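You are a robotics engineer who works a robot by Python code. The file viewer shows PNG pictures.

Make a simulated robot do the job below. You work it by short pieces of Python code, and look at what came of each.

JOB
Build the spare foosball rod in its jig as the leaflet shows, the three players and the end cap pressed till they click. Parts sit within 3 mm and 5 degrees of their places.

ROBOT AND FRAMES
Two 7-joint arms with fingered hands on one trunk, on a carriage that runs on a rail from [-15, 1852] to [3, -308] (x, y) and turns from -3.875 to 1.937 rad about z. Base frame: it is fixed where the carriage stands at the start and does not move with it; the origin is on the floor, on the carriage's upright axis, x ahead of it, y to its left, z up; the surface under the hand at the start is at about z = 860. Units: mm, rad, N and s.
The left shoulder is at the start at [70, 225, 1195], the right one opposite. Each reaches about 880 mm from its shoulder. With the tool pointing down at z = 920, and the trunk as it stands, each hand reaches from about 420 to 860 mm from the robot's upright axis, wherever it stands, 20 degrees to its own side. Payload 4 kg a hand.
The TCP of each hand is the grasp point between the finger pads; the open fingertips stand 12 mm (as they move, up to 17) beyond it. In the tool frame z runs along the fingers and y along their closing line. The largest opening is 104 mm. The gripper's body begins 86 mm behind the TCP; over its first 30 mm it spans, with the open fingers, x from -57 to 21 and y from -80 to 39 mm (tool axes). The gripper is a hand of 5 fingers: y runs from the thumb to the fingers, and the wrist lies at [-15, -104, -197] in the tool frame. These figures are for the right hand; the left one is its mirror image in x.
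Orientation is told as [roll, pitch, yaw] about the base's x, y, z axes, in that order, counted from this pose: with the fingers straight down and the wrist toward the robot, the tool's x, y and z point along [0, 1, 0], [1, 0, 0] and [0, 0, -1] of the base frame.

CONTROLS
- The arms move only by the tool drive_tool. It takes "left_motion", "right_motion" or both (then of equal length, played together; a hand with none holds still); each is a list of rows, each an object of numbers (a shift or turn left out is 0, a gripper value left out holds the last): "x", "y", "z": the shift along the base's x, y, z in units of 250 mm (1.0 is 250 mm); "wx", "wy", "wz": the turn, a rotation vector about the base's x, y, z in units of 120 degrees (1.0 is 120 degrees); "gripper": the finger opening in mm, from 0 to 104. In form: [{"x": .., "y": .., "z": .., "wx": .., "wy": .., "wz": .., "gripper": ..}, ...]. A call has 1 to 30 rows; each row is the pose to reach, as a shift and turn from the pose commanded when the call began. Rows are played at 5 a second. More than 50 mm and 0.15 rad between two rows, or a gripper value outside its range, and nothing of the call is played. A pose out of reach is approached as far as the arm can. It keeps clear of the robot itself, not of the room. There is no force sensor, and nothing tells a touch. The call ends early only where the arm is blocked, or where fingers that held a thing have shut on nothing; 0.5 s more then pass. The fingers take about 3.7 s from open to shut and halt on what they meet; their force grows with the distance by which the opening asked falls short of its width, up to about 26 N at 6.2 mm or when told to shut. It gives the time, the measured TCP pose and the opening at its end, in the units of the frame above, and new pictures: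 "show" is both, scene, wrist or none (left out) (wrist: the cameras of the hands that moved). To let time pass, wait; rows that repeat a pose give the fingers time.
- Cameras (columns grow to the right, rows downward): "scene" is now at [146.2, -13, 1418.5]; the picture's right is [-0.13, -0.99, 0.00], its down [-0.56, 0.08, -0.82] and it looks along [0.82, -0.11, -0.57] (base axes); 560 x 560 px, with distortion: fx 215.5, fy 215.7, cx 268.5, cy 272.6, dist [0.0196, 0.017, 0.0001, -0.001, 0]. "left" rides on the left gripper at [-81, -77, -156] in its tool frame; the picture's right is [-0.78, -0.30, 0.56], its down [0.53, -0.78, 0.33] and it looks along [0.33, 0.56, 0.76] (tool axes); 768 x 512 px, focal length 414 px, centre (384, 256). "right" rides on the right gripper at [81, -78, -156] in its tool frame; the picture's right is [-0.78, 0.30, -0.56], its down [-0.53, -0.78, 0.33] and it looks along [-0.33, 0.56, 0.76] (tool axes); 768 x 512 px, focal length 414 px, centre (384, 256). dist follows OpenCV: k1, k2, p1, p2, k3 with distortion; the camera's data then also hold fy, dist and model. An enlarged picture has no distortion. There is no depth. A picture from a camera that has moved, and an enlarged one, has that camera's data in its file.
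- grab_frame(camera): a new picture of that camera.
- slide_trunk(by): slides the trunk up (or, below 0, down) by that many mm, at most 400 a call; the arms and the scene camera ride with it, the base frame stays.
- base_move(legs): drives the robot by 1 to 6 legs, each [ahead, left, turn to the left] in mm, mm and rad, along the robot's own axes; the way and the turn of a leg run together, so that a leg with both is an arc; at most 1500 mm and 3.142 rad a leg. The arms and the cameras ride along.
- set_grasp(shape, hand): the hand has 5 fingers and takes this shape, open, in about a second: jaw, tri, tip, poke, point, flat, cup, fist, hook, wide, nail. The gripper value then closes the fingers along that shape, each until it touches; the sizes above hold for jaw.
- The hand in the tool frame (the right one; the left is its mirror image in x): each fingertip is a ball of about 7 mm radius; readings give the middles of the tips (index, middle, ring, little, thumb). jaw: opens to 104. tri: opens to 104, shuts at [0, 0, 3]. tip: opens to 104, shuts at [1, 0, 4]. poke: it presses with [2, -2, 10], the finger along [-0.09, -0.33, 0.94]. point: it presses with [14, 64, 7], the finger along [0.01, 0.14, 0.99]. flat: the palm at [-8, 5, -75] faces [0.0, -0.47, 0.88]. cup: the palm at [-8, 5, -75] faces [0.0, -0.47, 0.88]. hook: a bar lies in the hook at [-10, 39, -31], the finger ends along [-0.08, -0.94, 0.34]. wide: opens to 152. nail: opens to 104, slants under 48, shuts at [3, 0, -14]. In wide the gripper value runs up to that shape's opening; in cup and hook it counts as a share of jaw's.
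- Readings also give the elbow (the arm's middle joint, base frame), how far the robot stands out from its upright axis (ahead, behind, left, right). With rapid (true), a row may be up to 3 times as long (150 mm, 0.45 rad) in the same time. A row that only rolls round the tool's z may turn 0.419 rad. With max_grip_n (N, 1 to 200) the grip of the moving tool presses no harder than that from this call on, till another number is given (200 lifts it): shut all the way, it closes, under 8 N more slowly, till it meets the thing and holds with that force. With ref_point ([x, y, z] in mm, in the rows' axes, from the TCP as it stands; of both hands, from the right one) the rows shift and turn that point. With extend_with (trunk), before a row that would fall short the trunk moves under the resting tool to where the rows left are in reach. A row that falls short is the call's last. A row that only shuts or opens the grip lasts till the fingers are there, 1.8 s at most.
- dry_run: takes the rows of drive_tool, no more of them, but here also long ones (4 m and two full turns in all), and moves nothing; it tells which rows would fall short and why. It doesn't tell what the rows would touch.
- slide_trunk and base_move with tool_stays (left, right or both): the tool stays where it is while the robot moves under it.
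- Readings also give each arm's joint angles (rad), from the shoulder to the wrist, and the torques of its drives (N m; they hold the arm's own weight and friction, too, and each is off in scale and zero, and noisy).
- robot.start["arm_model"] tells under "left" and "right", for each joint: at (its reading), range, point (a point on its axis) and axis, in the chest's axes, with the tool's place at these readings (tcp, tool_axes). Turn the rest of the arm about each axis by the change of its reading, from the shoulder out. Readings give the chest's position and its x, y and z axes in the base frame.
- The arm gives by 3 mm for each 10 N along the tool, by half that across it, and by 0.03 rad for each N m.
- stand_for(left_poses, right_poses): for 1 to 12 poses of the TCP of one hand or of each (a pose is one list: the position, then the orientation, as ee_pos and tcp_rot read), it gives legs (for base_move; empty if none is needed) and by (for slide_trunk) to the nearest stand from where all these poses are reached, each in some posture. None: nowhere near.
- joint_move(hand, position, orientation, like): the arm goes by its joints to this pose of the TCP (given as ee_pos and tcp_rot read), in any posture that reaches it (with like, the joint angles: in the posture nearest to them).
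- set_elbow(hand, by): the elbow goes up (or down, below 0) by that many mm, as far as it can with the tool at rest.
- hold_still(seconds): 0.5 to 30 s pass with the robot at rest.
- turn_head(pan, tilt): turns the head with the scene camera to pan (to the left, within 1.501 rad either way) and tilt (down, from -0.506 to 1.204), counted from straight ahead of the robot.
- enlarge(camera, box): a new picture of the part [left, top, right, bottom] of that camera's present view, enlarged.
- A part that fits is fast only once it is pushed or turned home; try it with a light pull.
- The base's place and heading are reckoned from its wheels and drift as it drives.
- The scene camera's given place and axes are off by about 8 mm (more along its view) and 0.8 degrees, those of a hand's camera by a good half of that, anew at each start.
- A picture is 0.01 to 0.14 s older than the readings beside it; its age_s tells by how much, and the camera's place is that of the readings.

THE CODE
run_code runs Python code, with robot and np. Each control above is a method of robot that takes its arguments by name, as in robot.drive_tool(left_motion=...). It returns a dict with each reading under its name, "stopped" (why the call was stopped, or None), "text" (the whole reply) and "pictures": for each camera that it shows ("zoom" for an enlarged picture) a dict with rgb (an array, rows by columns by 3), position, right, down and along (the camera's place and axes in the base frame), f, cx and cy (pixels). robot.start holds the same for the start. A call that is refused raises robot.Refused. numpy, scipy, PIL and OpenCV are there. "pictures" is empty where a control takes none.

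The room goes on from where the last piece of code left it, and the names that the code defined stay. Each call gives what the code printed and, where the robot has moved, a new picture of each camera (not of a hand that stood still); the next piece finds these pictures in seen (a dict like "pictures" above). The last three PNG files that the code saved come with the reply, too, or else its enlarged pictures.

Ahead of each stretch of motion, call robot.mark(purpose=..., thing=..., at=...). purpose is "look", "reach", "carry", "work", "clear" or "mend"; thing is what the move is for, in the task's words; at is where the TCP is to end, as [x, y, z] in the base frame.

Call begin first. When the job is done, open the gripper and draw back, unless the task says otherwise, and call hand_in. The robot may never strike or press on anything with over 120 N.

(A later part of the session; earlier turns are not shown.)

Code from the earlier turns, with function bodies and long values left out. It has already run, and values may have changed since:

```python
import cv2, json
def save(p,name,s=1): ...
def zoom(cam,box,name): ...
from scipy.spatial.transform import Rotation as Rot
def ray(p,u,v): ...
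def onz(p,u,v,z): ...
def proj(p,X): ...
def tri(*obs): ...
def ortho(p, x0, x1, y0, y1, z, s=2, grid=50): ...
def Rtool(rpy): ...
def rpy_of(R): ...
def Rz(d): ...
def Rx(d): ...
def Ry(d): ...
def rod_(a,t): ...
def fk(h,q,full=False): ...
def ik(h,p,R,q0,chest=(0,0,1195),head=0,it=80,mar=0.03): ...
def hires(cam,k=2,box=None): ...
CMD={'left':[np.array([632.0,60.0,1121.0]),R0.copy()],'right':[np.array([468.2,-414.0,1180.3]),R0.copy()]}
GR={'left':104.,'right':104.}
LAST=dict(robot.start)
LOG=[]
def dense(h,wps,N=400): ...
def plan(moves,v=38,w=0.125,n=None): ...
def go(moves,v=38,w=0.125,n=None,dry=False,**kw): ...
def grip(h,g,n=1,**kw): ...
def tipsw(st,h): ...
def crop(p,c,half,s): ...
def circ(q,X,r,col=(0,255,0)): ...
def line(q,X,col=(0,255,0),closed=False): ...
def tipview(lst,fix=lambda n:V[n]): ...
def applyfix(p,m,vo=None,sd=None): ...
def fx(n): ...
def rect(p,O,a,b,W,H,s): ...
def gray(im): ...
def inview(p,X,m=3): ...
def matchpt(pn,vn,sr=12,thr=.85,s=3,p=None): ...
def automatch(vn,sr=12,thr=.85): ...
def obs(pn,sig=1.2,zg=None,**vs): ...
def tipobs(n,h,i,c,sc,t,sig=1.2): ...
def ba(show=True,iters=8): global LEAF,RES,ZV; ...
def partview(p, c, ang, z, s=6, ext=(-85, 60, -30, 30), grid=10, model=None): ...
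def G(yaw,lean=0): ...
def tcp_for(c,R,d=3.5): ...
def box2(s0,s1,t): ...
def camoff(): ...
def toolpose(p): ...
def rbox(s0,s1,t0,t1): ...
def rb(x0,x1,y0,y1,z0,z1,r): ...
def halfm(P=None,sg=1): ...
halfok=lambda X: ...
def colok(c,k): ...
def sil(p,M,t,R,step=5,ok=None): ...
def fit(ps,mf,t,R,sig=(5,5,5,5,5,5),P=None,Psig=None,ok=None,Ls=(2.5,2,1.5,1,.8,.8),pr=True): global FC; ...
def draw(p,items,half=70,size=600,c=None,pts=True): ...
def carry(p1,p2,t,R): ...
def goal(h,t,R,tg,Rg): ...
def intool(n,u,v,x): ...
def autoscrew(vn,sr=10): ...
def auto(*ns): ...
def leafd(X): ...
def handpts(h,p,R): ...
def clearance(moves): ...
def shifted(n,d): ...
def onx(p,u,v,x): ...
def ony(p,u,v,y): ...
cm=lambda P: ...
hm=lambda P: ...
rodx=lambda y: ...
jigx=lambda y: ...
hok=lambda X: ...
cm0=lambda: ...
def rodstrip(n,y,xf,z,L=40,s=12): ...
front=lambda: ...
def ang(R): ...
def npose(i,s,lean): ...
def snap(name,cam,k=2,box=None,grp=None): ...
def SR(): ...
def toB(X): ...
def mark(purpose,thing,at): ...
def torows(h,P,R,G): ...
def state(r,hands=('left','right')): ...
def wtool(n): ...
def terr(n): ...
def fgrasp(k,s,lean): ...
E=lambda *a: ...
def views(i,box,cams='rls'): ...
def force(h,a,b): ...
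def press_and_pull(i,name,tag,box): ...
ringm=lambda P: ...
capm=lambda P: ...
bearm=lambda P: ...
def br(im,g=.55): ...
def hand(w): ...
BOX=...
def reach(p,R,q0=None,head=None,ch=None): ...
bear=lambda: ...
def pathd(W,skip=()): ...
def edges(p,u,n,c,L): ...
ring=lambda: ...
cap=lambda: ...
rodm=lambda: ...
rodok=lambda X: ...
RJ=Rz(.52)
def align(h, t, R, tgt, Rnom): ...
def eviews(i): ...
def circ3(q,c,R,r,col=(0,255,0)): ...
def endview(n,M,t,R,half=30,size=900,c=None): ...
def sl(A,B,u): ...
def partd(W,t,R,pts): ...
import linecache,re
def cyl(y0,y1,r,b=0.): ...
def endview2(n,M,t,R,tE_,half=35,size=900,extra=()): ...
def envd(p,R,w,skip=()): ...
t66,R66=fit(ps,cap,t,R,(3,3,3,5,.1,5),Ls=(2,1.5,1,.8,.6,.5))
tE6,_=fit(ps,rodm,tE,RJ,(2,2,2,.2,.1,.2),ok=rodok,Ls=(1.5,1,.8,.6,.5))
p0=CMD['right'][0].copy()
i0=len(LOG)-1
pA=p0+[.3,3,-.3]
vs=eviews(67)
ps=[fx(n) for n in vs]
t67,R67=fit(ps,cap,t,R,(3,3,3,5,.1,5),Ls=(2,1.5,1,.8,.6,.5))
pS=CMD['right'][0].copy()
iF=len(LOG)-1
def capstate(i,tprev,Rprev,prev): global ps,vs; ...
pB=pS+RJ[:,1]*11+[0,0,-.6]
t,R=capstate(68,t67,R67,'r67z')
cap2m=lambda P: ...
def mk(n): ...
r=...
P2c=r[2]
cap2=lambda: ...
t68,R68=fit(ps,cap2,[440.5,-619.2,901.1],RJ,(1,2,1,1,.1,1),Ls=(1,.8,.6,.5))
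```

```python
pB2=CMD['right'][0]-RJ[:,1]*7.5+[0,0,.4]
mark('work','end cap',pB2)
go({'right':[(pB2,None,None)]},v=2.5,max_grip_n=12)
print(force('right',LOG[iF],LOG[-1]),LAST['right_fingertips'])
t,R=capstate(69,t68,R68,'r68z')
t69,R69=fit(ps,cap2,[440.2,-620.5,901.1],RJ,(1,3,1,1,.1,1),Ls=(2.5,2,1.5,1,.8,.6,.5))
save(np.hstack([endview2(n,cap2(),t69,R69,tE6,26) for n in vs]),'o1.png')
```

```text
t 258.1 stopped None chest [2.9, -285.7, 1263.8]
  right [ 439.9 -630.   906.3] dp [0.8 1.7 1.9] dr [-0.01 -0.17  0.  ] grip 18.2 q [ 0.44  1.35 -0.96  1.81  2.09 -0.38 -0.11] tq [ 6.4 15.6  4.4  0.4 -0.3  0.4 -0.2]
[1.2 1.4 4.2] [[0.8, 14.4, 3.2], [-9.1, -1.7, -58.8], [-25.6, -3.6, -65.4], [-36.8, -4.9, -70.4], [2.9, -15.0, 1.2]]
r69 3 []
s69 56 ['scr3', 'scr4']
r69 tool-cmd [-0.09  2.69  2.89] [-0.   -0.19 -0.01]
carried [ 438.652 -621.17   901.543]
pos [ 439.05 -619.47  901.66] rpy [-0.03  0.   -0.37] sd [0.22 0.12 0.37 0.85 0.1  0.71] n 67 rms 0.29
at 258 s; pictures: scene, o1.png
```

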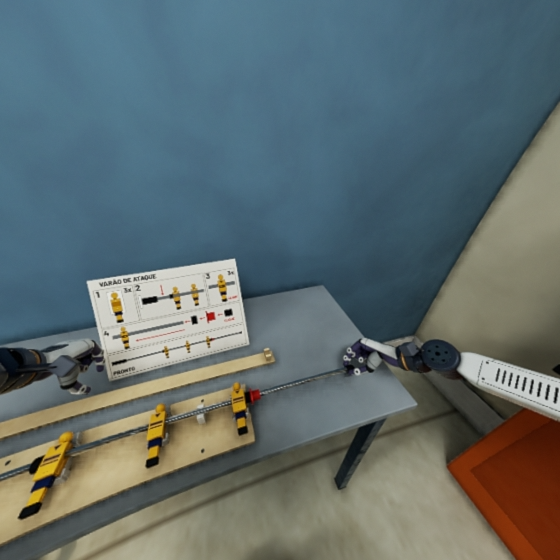

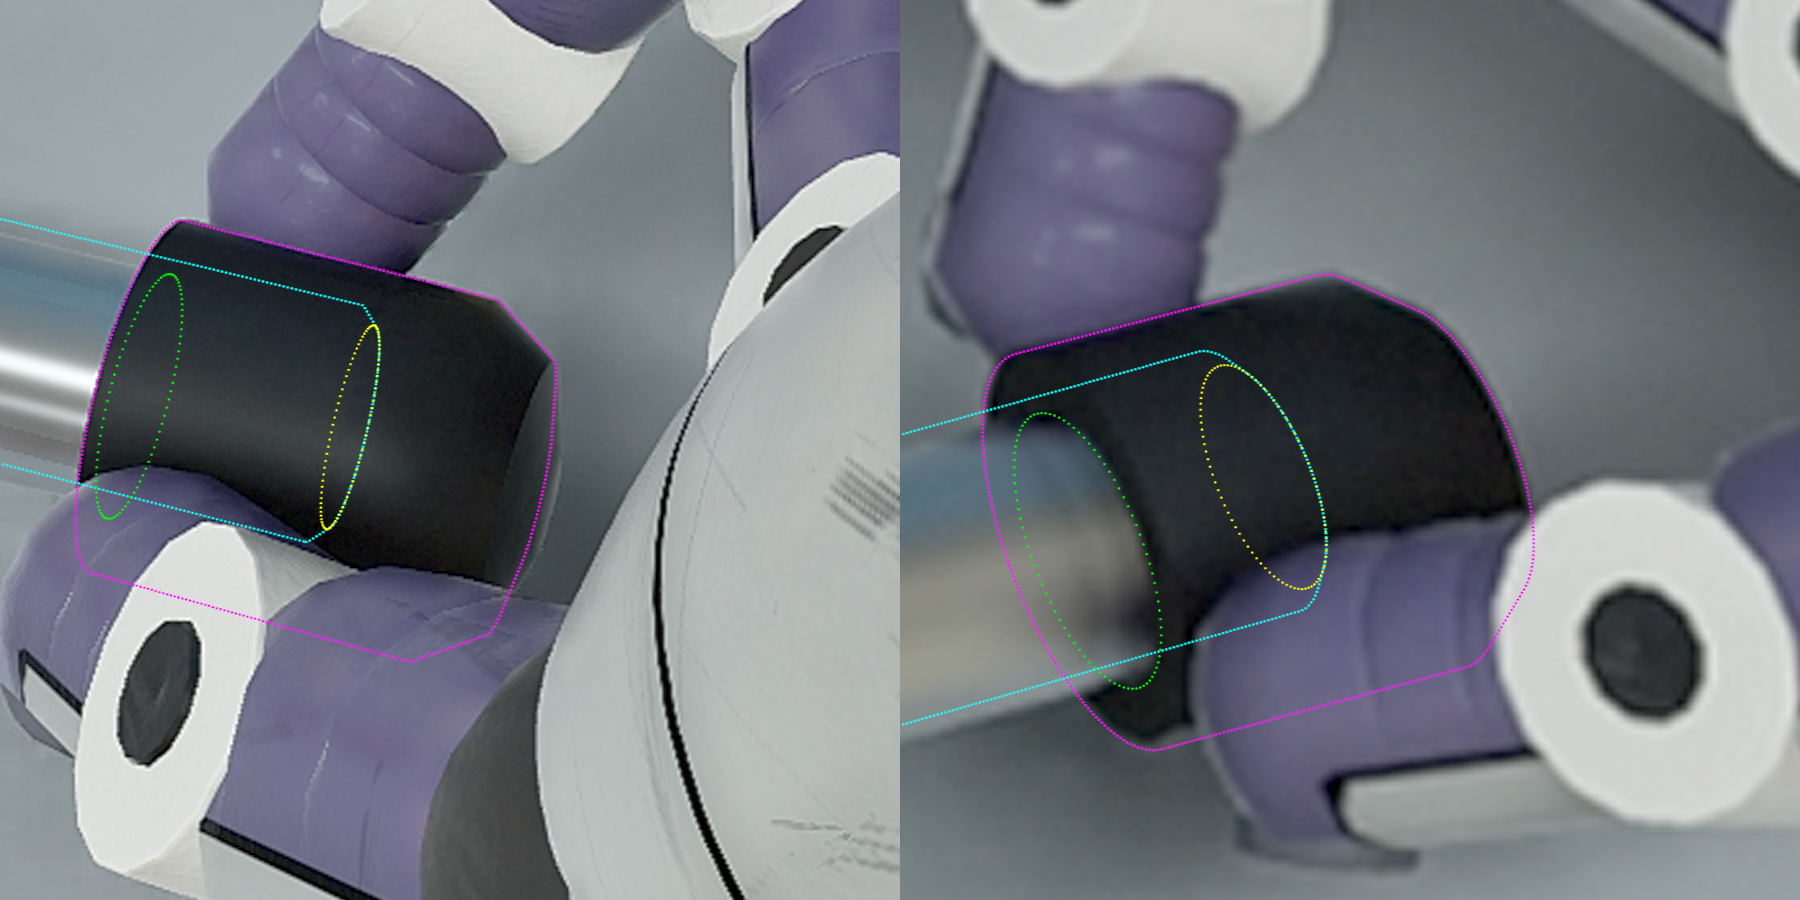

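```python
BOX['cap']=(430,451,-643.5,-619,891,912)
fdir=np.array([-.09,-.33,.94]);fdir/=np.linalg.norm(fdir)
R90=G(0,-90);v=np.cross(R90@fdir,[0,1,0]);Rbase=Rot.from_rotvec(v/np.linalg.norm(v)*np.arcsin(np.linalg.norm(v))).as_matrix()@R90
ball=np.array([2,-2,10.])-7*fdir;print(ball)
apex=np.array([440.3,-643.4,901.8])
for roll in (0,20,35,50,65):
    for tilt in (5,10,15,20,25):
        R=RJ@Rx(-tilt)@Ry(roll)@Rbase;p=apex-[0,7,0]-R@ball;q,m,el=reach(p,R)
        print(roll,tilt,envd(p,R,10,('cap',)),m,q.round(2),el.round(),'turn %.0f'%np.degrees(Rot.from_matrix(R@CMD['right'][1].T).magnitude()),'load in tool',(R.T@RJ[:,1]).round(2))
```

```text
[2.63  0.309 3.422]
0 5 (np.float64(-18.6), 'table') 0.75 [-0.15  0.4   0.34  1.39  2.11 -1.1  -0.21] [   6. -652.  956.] turn 54 load in tool [-0.   -0.33  0.94]
0 10 (np.float64(-11.1), 'table') 0.77 [-0.17  0.44  0.31  1.43  2.09 -1.05 -0.24] [  -1. -663.  962.] turn 49 load in tool [ 0.08 -0.33  0.94]
0 15 (np.float64(-3.4), 'table') 0.78 [-0.2   0.48  0.28  1.48  2.08 -0.99 -0.26] [  -8. -675.  969.] turn 45 load in tool [ 0.17 -0.32  0.93]
0 20 (np.float64(2.6), 'table') 0.79 [-0.22  0.53  0.25  1.53  2.07 -0.93 -0.28] [ -16. -688.  979.] turn 40 load in tool [ 0.26 -0.32  0.91]
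0 25 (np.float64(6.4), 'rod') 0.80 [-0.25  0.59  0.22  1.58  2.06 -0.85 -0.3 ] [ -22. -703.  990.] turn 36 load in tool [ 0.34 -0.31  0.89]
20 5 (np.float64(-11.9), 'table') 0.80 [-0.28  0.69  0.14  1.6   2.06 -0.78  0.22] [ -29. -728. 1009.] turn 54 load in tool [-0.01 -0.36  0.93]
20 10 (np.float64(-5.1), 'table') 0.81 [-0.31  0.76  0.1   1.65  2.05 -0.69  0.21] [ -32. -744. 1025.] turn 50 load in tool [ 0.07 -0.38  0.92]
20 15 (np.float64(-0.2), 'table') 0.82 [-0.33  0.84  0.05  1.7   2.04 -0.59  0.21] [ -34. -763. 1045.] turn 46 load in tool [ 0.16 -0.41  0.9 ]
20 20 (np.float64(4.6), 'rod') 0.77 [-0.35  0.93 -0.    1.74  2.04 -0.48  0.21] [ -32. -783. 1068.] turn 42 load in tool [ 0.24 -0.43  0.87]
20 25 (np.float64(4.6), 'rod') 0.72 [-0.36  1.04 -0.08  1.79  2.04 -0.35  0.22] [ -26. -803. 1096.] turn 39 load in tool [ 0.32 -0.44  0.84]
35 5 (np.float64(-4.1), 'table') 0.77 [-0.29  1.03 -0.11  1.7   2.1  -0.55  0.56] [ -15. -802. 1090.] turn 59 load in tool [-0.02 -0.38  0.93]
35 10 (np.float64(0.5), 'table') 0.75 [-0.28  1.14 -0.21  1.75  2.11 -0.42  0.57] [  -6. -821. 1121.] turn 56 load in tool [ 0.05 -0.42  0.91]
35 15 (np.float64(3.8), 'rod') 0.71 [-0.22  1.26 -0.35  1.8   2.1  -0.28  0.6 ] [   8. -836. 1154.] turn 52 load in tool [ 0.13 -0.46  0.88]
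35 20 (np.float64(3.5), 'rod') 0.66 [-0.    1.38 -0.65  1.85  2.05 -0.14  0.68] [  28. -849. 1190.] turn 49 load in tool [ 0.2  -0.5   0.84]
35 25 (np.float64(3.3), 'rod') 0.58 [ 1.22  1.45 -1.99  1.9   2.13  0.05  0.67] [  65. -856. 1238.] turn 47 load in tool [ 0.27 -0.53  0.8 ]
50 5 (np.float64(4.1), 'rod') 0.65 [ 0.14  1.36 -0.73  1.75  2.21 -0.41  0.85] [  39. -848. 1183.] turn 67 load in tool [-0.03 -0.39  0.92]
50 10 (np.float64(3.5), 'rod') 0.71 [ 0.37  1.41 -0.99  1.8   2.05 -0.33  1.  ] [  48. -852. 1203.] turn 64 load in tool [ 0.02 -0.45  0.89]
50 15 (np.float64(3.0), 'rod') 0.66 [ 0.53  1.43 -1.16  1.86  1.75 -0.3   1.29] [  52. -854. 1214.] turn 61 load in tool [ 0.08 -0.51  0.86]
50 20 (np.float64(2.5), 'rod') 0.61 [ 0.57  1.44 -1.18  1.91  1.4  -0.33  1.59] [  52. -854. 1218.] turn 59 load in tool [ 0.14 -0.56  0.82]
50 25 (np.float64(2.0), 'rod') 0.56 [ 0.52  1.44 -1.11  1.95  1.13 -0.4   1.81] [  51. -854. 1216.] turn 57 load in tool [ 0.19 -0.61  0.77]
65 5 (np.float64(3.9), 'rod') 0.77 [ 0.53  1.37 -1.05  1.74  1.96 -0.62  1.31] [  63. -851. 1198.] turn 76 load in tool [-0.05 -0.4   0.91]
65 10 (np.float64(3.1), 'rod') 0.71 [ 0.6   1.39 -1.11  1.8   1.77 -0.61  1.47] [  64. -852. 1205.] turn 74 load in tool [-0.01 -0.47  0.88]
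65 15 (np.float64(2.3), 'rod') 0.66 [ 0.63  1.39 -1.13  1.85  1.57 -0.63  1.63] [  65. -853. 1208.] turn 72 load in tool [ 0.03 -0.54  0.84]
65 20 (np.float64(1.6), 'rod') 0.61 [ 0.63  1.39 -1.11  1.9   1.39 -0.68  1.78] [  65. -852. 1208.] turn 71 load in tool [ 0.06 -0.6   0.79]
65 25 (np.float64(0.9), 'rod') 0.56 [ 0.61  1.38 -1.07  1.95  1.23 -0.75  1.9 ] [  67. -852. 1205.] turn 69 load in tool [ 0.1  -0.66  0.74]
at 258 s; pictures: none, as the robot has not moved
```

```python
Rk=RJ@Rx(-8)@Ry(58)@Rbase;pk=apex-RJ[:,1]*7-Rk@ball
S=hand(32);X=pk+S[:,:3]@Rk.T;print('table',(X[:,2]-S[:,3]).min()-859.3)
pc,Rb=CMD['right'][0].copy(),CMD['right'][1].copy()
W=[(pc+[0,-14,8],Rb,32),(pc+[0,-32,12],sl(Rb,Rk,.25),32),(pk+[0,-24,8],Rk,32)]
g0=GR['right'];GR['right']=32;pathd(W);r=go({'right':W},dry=True);GR['right']=g0
assert 'every row' in r['text']
mark('clear','end cap',W[0][0])
grip('right',32)
mark('reach','end cap',pk)
go({'right':W})
r=robot.set_grasp(shape='poke',hand='right');state(r,['right']);print(r['right_fingertips'])
vs=eviews(70);ps=[fx(n) for n in vs]
t70,R70=fit([fx('r70'),ps[1]],cap2,[440.2,-619.5,901.5],RJ,(1.5,3,1.5,2,.1,2),Ls=(2.5,2,1.5,1,.8,.6,.5))
save(np.hstack([br(draw(p,[(cap2(),t70,R70)],45,900,c=apex),.6) for p in (fx('r70'),ps[1])]),'o1.png')
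```

```text
table 10.681092133817742
path clearance (np.float64(3.0), 'cap') at 0 [ 439. -633.  905.] [3.0, 3.2, 8.7, 11.4, 13.1, 14.7, 16.1, 17.2, 17.8, 17.9]
14 rows; every row is in reach
right fingertips at the last pose, as now bent (base frame): [[447.0, -680.0, 899.0], [415.0, -729.0, 928.0], [399.0, -734.0, 923.0], [387.0, -738.0, 919.0], [434.0, -668.0, 922.0]]
t 259.5 stopped None chest [3.4, -286.2, 1263.8]
  right [ 440.2 -630.7  905.4] dp [1.2 1.  1. ] dr [-0.18 -0.   -0.17] grip 35.4 q [ 0.44  1.35 -0.96  1.8   2.09 -0.38 -0.1 ] tq [ 8.5 16.4  6.1  1.7  0.3  0.8 -0.1]
t 262.6 stopped None chest [3.4, -286.1, 1263.8]
  right [ 438.6 -677.3  910.1] dp [1.4 0.  0.3] dr [ 0.03  0.02 -0.09] grip 35.1 q [ 0.52  1.43 -1.08  1.74  2.07 -0.51  1.11] tq [ 7.9 17.1  5.8  0.7  0.3  0.7 -0. ]
t 264.2 stopped None chest [2.5, -286.1, 1263.3]
  right [ 438.2 -677.5  910.4] dp [ 1.  -0.2  0.6] dr [-0.22  0.02  0.07] grip 0.0 q [ 0.53  1.43 -1.08  1.74  2.06 -0.52  1.12] tq [ 7.5 15.8  6.2  0.8  0.4  0.8 -0.1]
[[2.4, 5.0, 3.5], [-9.4, -3.0, -41.5], [-25.1, -6.5, -50.1], [-38.0, -8.2, -54.7], [10.1, 1.0, -39.0]]
r70 0 []
s70 55 ['scr3', 'scr4']
r70 tool-cmd [-1.51  0.79  0.04] [-0.27 -0.06  0.11]
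pos [ 437.95 -618.46  903.66] rpy [-0.4   0.   -0.26] sd [0.22 0.13 0.33 1.53 0.1  1.07] n 116 rms 0.77
at 264 s; pictures: scene, right, o1.png
```

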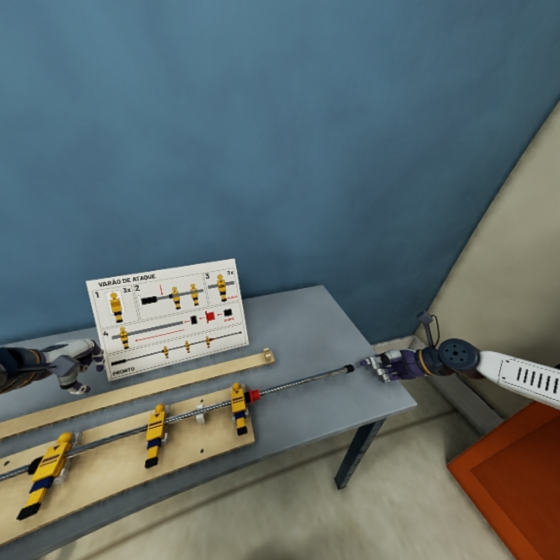

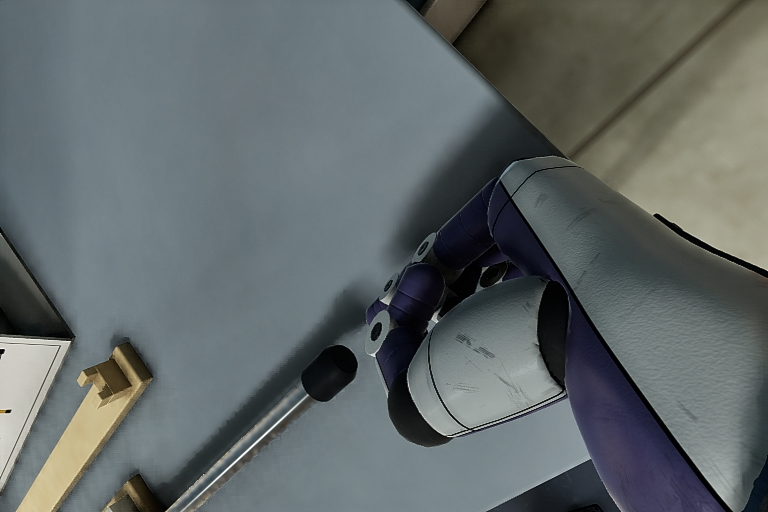

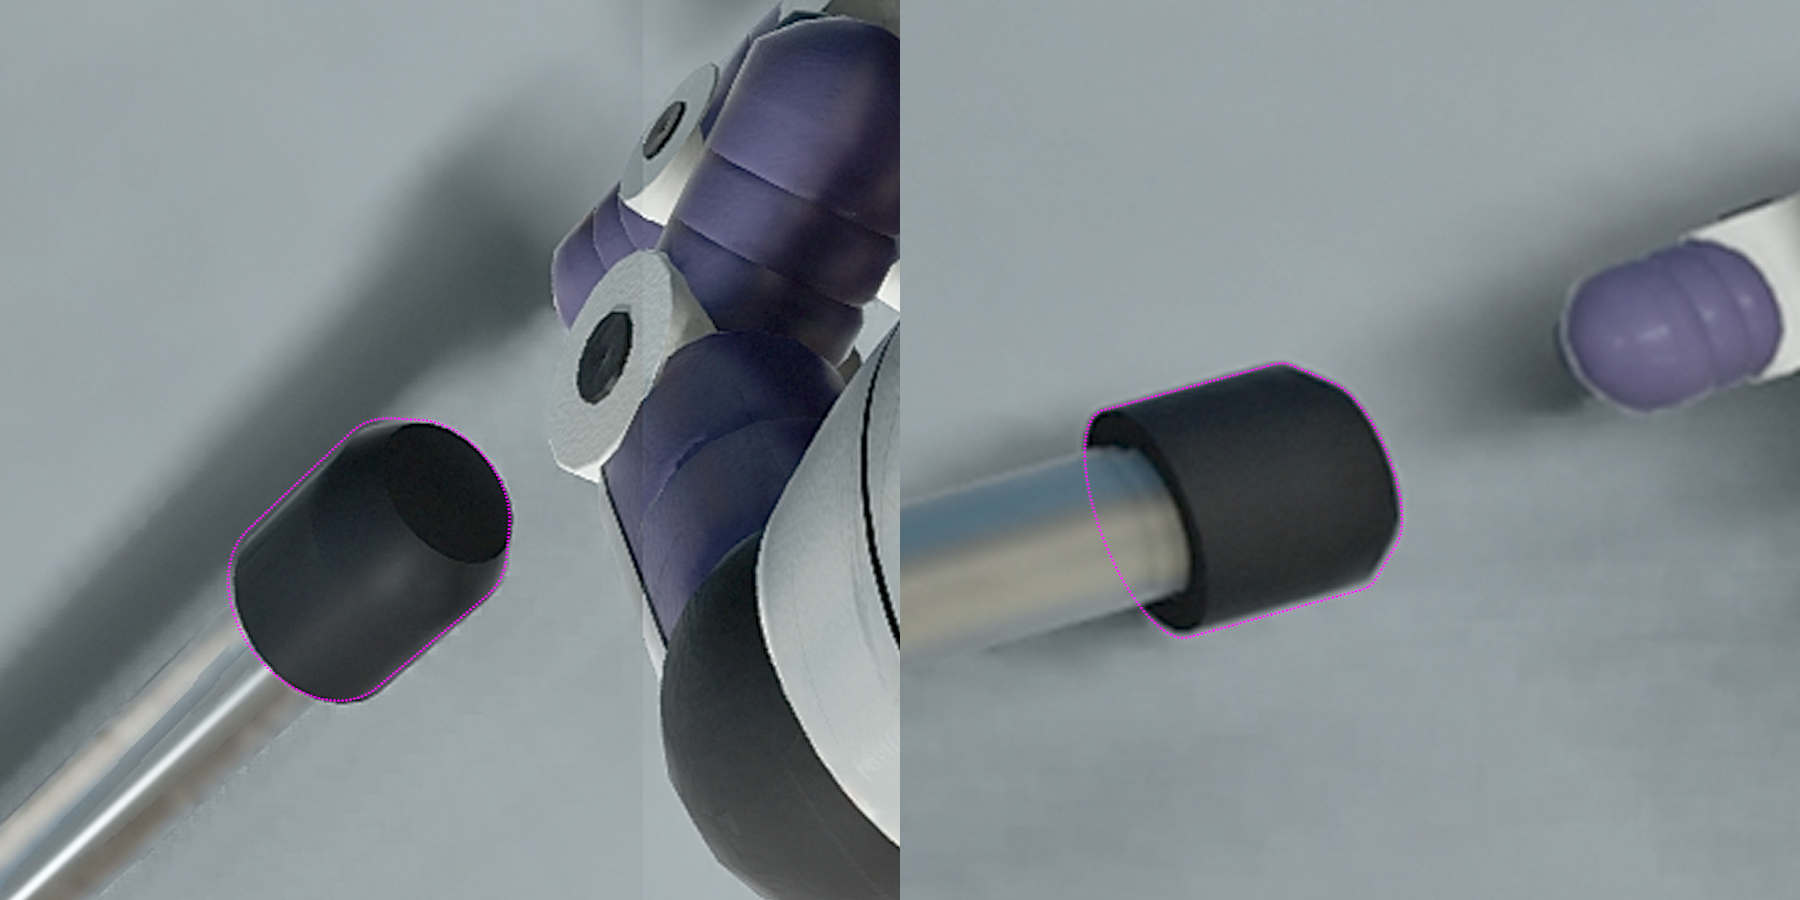

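```python
_tor=torows;NOG=[True]
def torows(h,*a):
    rows=_tor(h,*a)
    if NOG[0]:
        for r_ in rows:r_.pop('gripper',None)
    return rows
ball=np.array([2.4,5.0,3.5]);pk=np.array([439.4,-643,902.6])-RJ[:,1]*7-Rk@ball
mark('reach','end cap',pk)
go({'right':[(pk-RJ[:,1]*10+[0,0,.5],None,None),(pk-RJ[:,1]*2,None,None)]},v=9)
iF=len(LOG)-1;print(LAST['right_fingertips'])
vs=eviews(71);ps=[fx(n) for n in vs]
cap3=lambda:[(np.vstack([cyl(-19.1,0,10.3),cyl(-23.2,-5,7.6)]),'k')]
t71,R71=fit(ps[1:],cap3,[439.3,-619.4,901.8],RJ,(1.5,3,.1,.5,.1,.5),Ls=(2,1.5,1,.8,.6,.5))
def pv(n,t,R,half=30):
    p=fx(n);c=t-RJ[:,1]*23.2;k=p['f']/((c-p['position'])@p['along']);hp=int(half*k);q=crop(p,proj(p,c),hp,450/hp);q['rgb']=br(draw(p,[(cap3(),t,R)],half,900,c=c),.6)
    circ3(q,c,RJ,7.6,(255,255,0));b=c-RJ[:,1]*7;u=proj(q,b);cv2.circle(q['rgb'],tuple(int(x) for x in u.ravel()),int(7*q['f']/((b-q['position'])@q['along'])),(0,255,255),1);return q['rgb']
save(np.hstack([pv(n,t71,R71) for n in vs]),'o1.png')
```

```text
t 265.9 stopped None chest [2.0, -286.4, 1264.7]
  right [ 435.4 -652.3  906. ] dp [ 1.2  0.6 -0.3] dr [-0.01 -0.02  0.03] grip 0.0 q [ 0.53  1.42 -1.1   1.81  1.94 -0.47  1.24] tq [ 7.3 16.   5.7  2.   0.4  0.7 -0.1]
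[[2.2, 1.3, 2.2], [-8.8, -4.0, -47.0], [-25.6, -6.6, -54.2], [-37.6, -9.0, -62.3], [6.0, -2.8, -40.6]]
r71 0 []
s71 55 ['scr3', 'scr4']
r71 tool-cmd [ 0.16  1.4  -0.96] [-0.02 -0.17 -0.09]
pos [ 439.05 -619.4   901.8 ] rpy [0.01 0.   0.49] sd [0.15 0.19 0.1  0.49 0.1  0.45] n 60 rms 0.27
at 266 s; pictures: scene, right, o1.png
```

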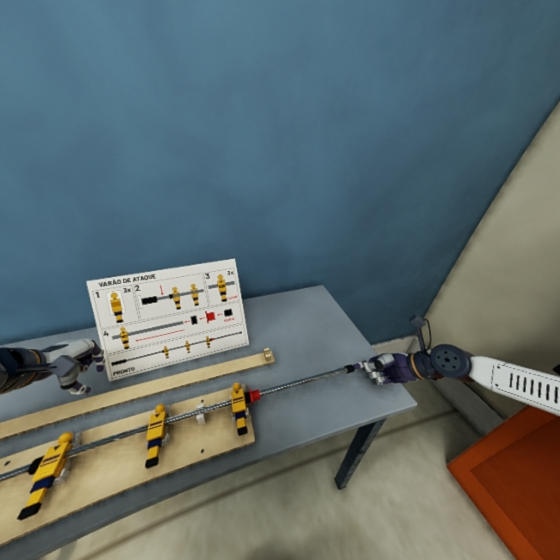

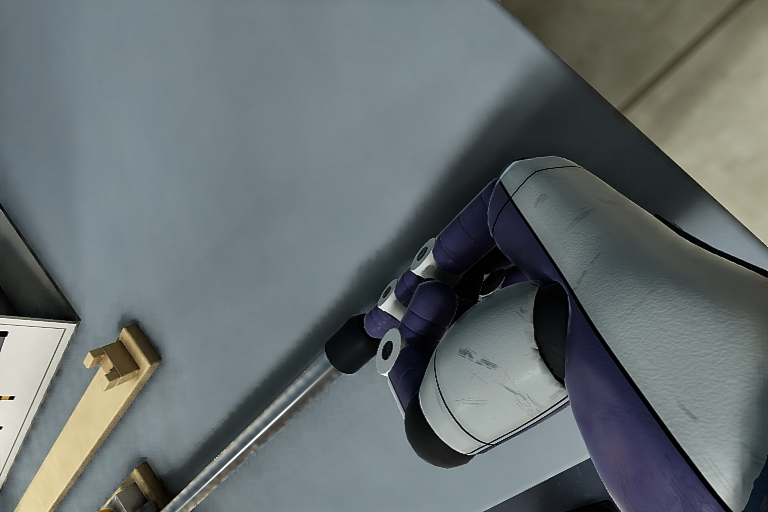

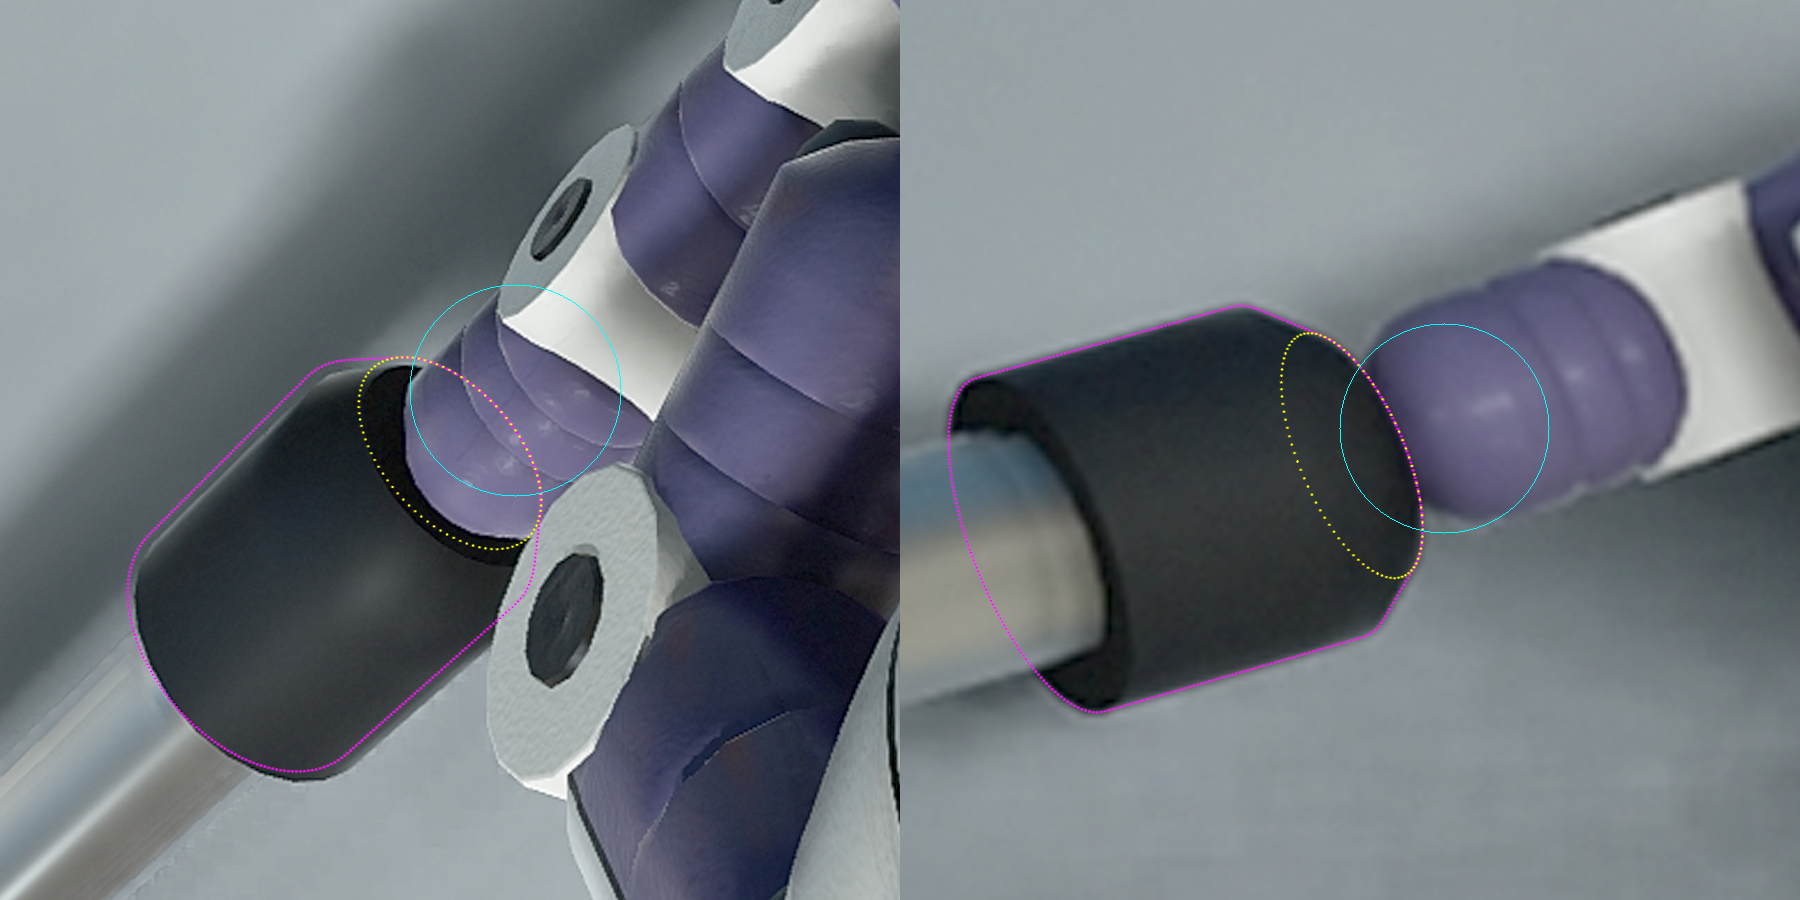

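```python
b=t71-RJ[:,1]*30.2;A_=[];y_=[]
for p,dl in zip(ps,((-23,40),(18,-17))):
    c=t71-RJ[:,1]*23.2;k=p['f']/((c-p['position'])@p['along']);s_=450/int(30*k)
    J=np.stack([(proj(p,b+e)-proj(p,b)).ravel() for e in np.eye(3)],1)*s_;A_.append(J);y_+=dl
off=np.linalg.lstsq(np.vstack(A_),np.array(y_,float),rcond=None)[0];print('seen',off)
off2=CMD['right'][0]+[.16,1.4,-.96]+Rk@[2.2,1.3,2.2]-b;print('by readings',off2)
off=(off+off2)/2
pk=CMD['right'][0]-off
ld=Rk.T@RJ[:,1];dv=Rk@(ld*[.19,.19,.3]);dv/=dv[1];print(dv)
assert np.abs(off).max()<4.5
mark('work','end cap',pk+dv*12)
go({'right':[(pk-RJ[:,1]*.8,None,None),(pk+dv*6,None,None)]},v=2.2)
print(force('right',LOG[iF],LOG[-1]),LAST['right_fingertips'][0])
vs=eviews(72);ps=[fx(n) for n in vs]
t72,R72=fit(ps[1:],cap3,t71,RJ,(1.5,3,.1,.5,.1,.5),Ls=(2,1.5,1,.8,.6,.5))
save(np.hstack([pv(n,t72,R72) for n in vs]),'o1.png')
```

```text
seen [-1.297  0.567  4.223]
by readings [-1.98  -0.56   2.991]
[ 0.08   1.    -0.128]
t 267.8 stopped None chest [1.0, -287.7, 1264.0]
  right [ 437.4 -651.3  903.2] dp [ 1.1 -4.4  1.3] dr [-0.16 -0.19 -0.26] grip 0.0 q [ 0.54  1.4  -1.11  1.8   1.92 -0.46  1.26] tq [ 7.6 10.4  4.6  4.9  0.5  0.2 -0.1]
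[-2.9 -8.5  4.8] [2.2, 1.3, 2.2]
r72 0 []
s72 54 ['scr3', 'scr4']
r72 tool-cmd [-0.19 -3.87  0.74] [-0.22 -0.21 -0.16]
pos [ 439.66 -618.96  901.8 ] rpy [-0.05  0.    0.63] sd [0.15 0.19 0.1  0.49 0.1  0.46] n 61 rms 0.26
at 268 s; pictures: scene, right, o1.png
```

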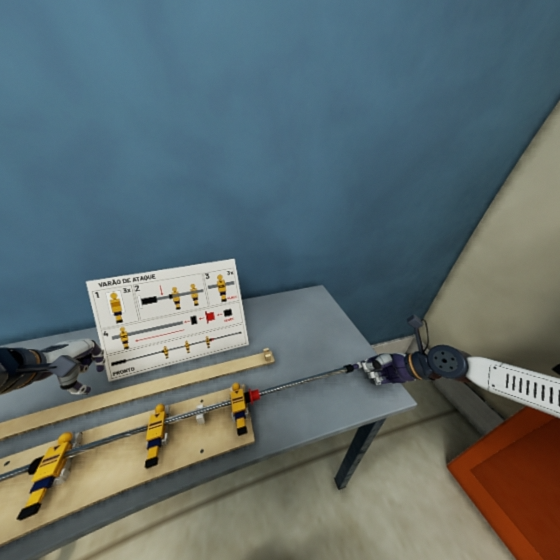

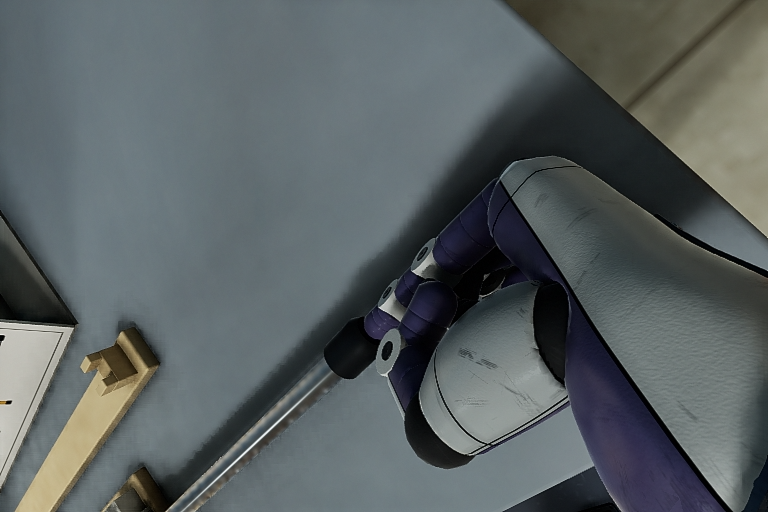

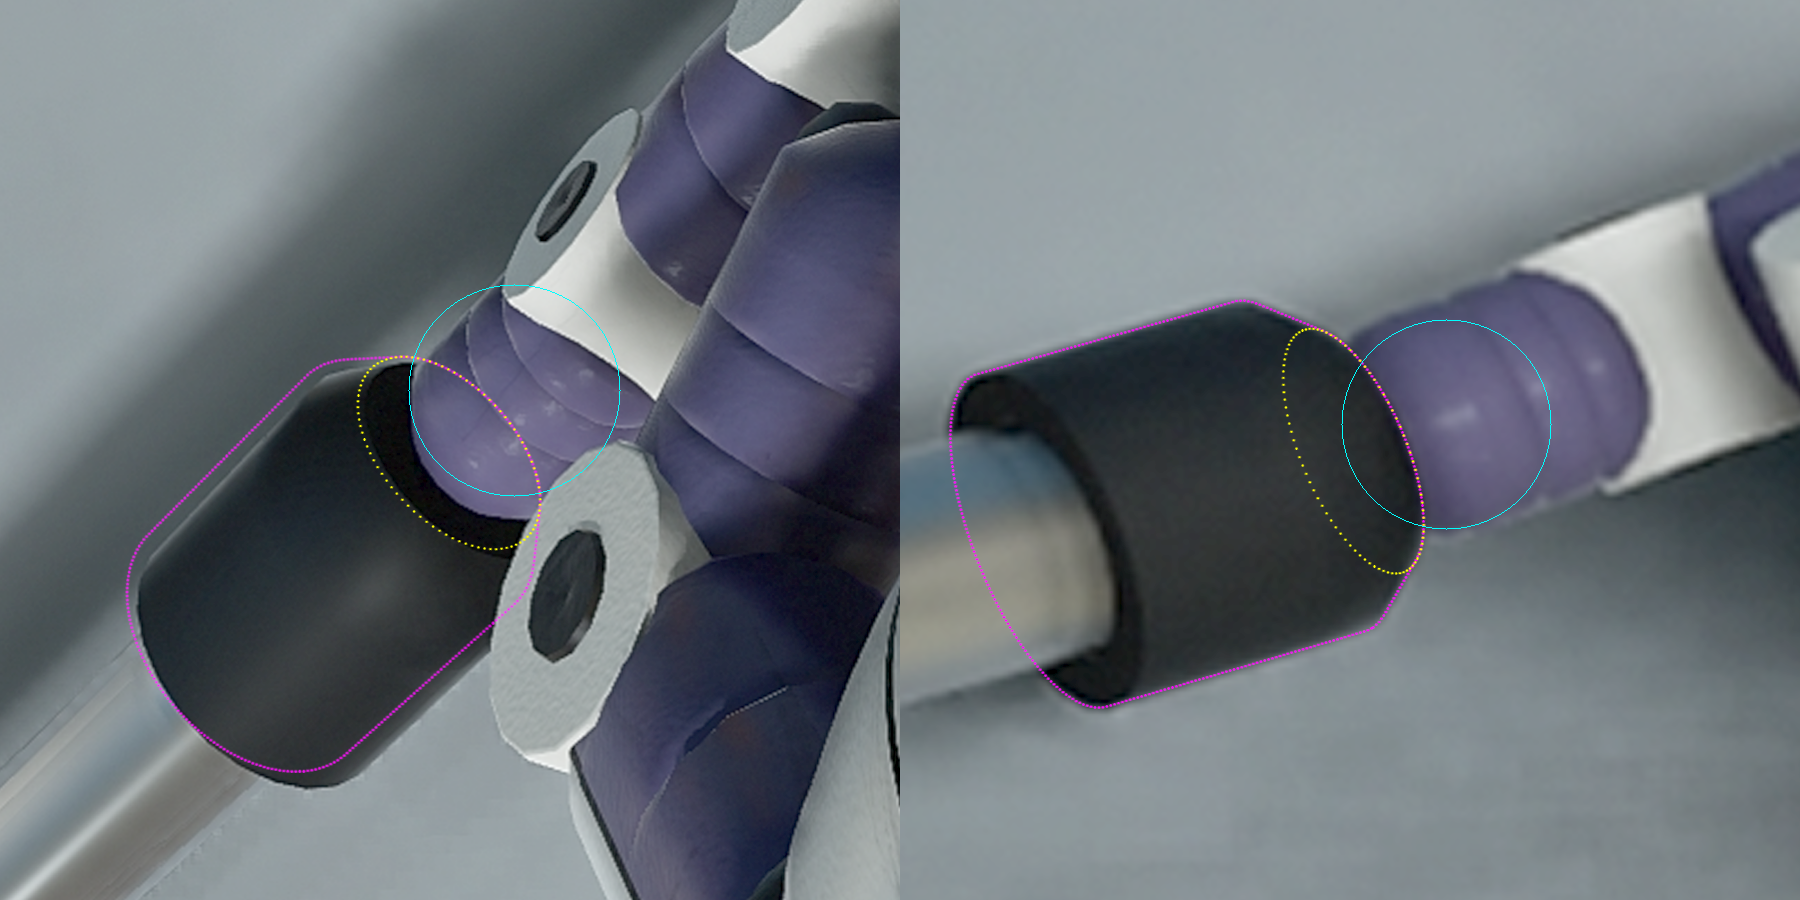

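```python
pP=CMD['right'][0]+RJ[:,1]*9.5+[.1,0,-.2]
mark('work','end cap',pP)
go({'right':[(pP,None,None)]},v=2.5)
print(force('right',LOG[iF],LOG[-1]),LAST['right_fingertips'][0])
vs=eviews(73);ps=[fx(n) for n in vs]
t73,R73=fit(ps[1:],cap3,t72,RJ,(1.5,3,.1,.5,.1,.5),Ls=(3,2,1.5,1,.8,.6,.5))
save(np.hstack([pv(n,t73,R73) for n in vs]),'o1.png')
```

```text
t 269.3 stopped None chest [2.2, -288.9, 1264.4]
  right [ 436.9 -649.1  903.9] dp [  0.6 -11.7   2.2] dr [-0.32 -0.2  -0.53] grip 0.0 q [ 0.54  1.4  -1.12  1.82  1.87 -0.45  1.31] tq [ 6.6  1.1  3.5 10.9  1.2 -1.  -0.3]
[ -4.2 -23.7   8.4] [2.2, 1.3, 2.2]
r73 0 []
s73 54 ['scr3', 'scr4']
r73 tool-cmd [ -0.06 -12.23   0.69] [-0.47 -0.24 -0.64]
pos [ 440.01 -618.    901.81] rpy [-0.04  0.    0.62] sd [0.15 0.18 0.1  0.49 0.1  0.46] n 61 rms 0.25
at 269 s; pictures: scene, o1.png
```

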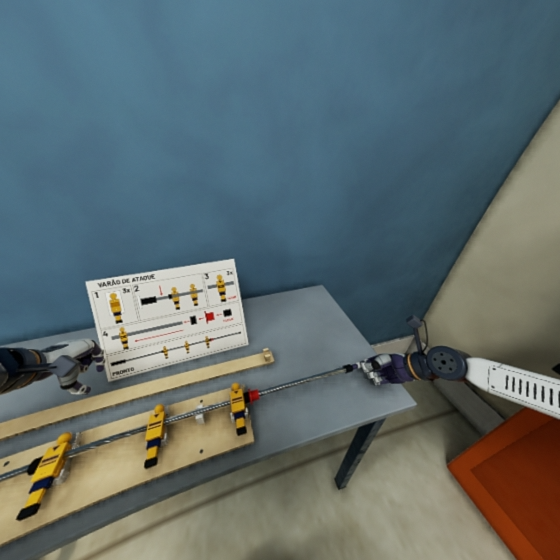

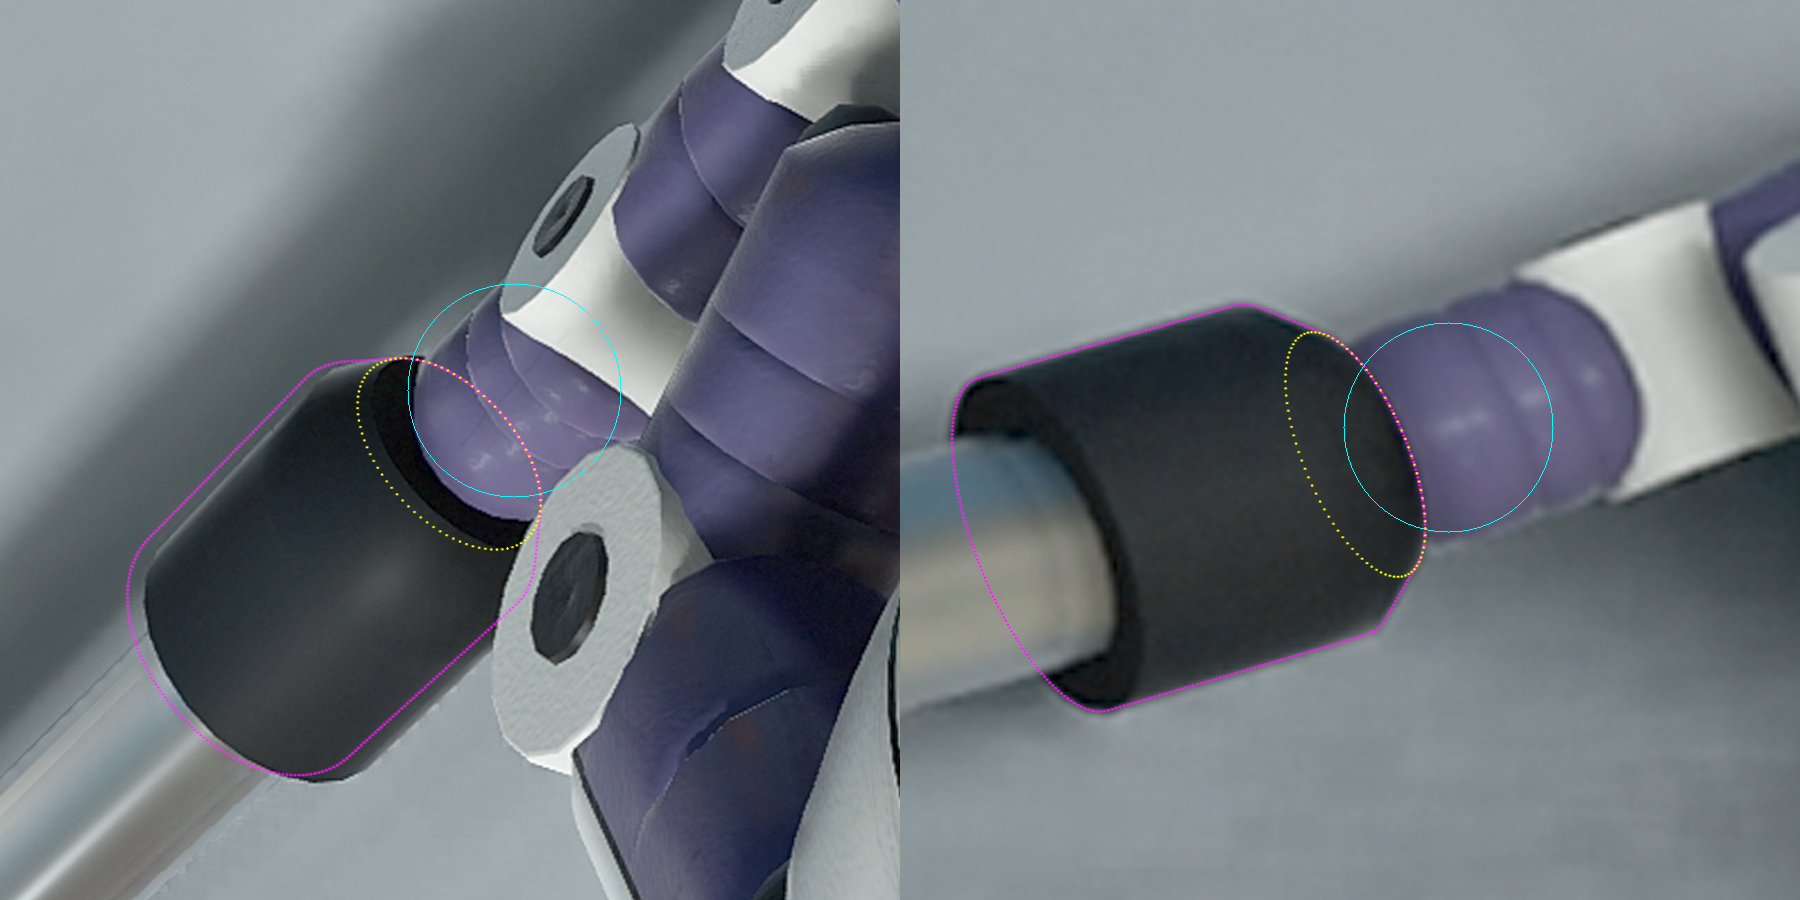

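```python
pP=CMD['right'][0]+RJ[:,1]*6.5+[0,0,.3]
mark('work','end cap',pP)
go({'right':[(pP,None,None)]},v=2.5)
print(force('right',LOG[iF],LOG[-1]),LAST['right_fingertips'][0])
vs=eviews(74);ps=[fx(n) for n in vs]
t74,R74=fit(ps[1:],cap3,t73,RJ,(1.5,3,.1,.5,.1,.5),Ls=(3,2,1.5,1,.8,.6,.5))
for i in (66,68,69,71,72,73,74):
    print(i,end=' ');fit([fx('s%d'%i)],bear,[437.4,-337.4,902.2],RJ,(2,2,.1,.3,.1,.3))
save(np.hstack([pv(n,t74,R74) for n in vs]),'o1.png')
```

```text
t 270.8 stopped None chest [1.7, -290.2, 1264.8]
  right [ 437.1 -648.7  903.5] dp [  0.8 -17.8   1.5] dr [-0.54 -0.39 -0.89] grip 0.0 q [ 0.6   1.41 -1.18  1.83  1.86 -0.43  1.34] tq [ 5.6 -6.5  3.3 15.2  2.  -1.6 -0.5]
[ -6.1 -35.4  11.2] [2.2, 1.3, 2.2]
r74 0 []
s74 54 ['scr3', 'scr4']
r74 tool-cmd [  0.12 -17.4   -0.43] [-0.65 -0.41 -0.87]
pos [ 440.07 -618.01  901.81] rpy [-0.03  0.    0.6 ] sd [0.15 0.18 0.1  0.49 0.1  0.46] n 61 rms 0.25
66 pos [ 437.64 -337.2   902.2 ] rpy [-0.15  0.    0.44] sd [0.27 0.2  0.1  0.29 0.1  0.28] n 66 rms 0.73
68 pos [ 437.14 -337.22  902.2 ] rpy [-0.13  0.    0.43] sd [0.27 0.19 0.1  0.29 0.1  0.28] n 66 rms 0.69
69 pos [ 437.03 -337.28  902.2 ] rpy [-0.14  0.    0.42] sd [0.27 0.21 0.1  0.29 0.1  0.29] n 67 rms 0.75
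71 pos [ 436.85 -337.25  902.2 ] rpy [-0.15  0.    0.44] sd [0.26 0.2  0.1  0.29 0.1  0.28] n 67 rms 0.71
72 pos [ 437.15 -337.19  902.2 ] rpy [-0.12  0.    0.44] sd [0.27 0.19 0.1  0.29 0.1  0.28] n 66 rms 0.67
73 pos [ 437.32 -337.16  902.2 ] rpy [-0.14  0.    0.44] sd [0.27 0.18 0.1  0.29 0.1  0.28] n 66 rms 0.65
74 pos [ 437.32 -337.13  902.2 ] rpy [-0.12  0.    0.43] sd [0.27 0.18 0.1  0.29 0.1  0.28] n 67 rms 0.66
at 271 s; pictures: scene, o1.png
```

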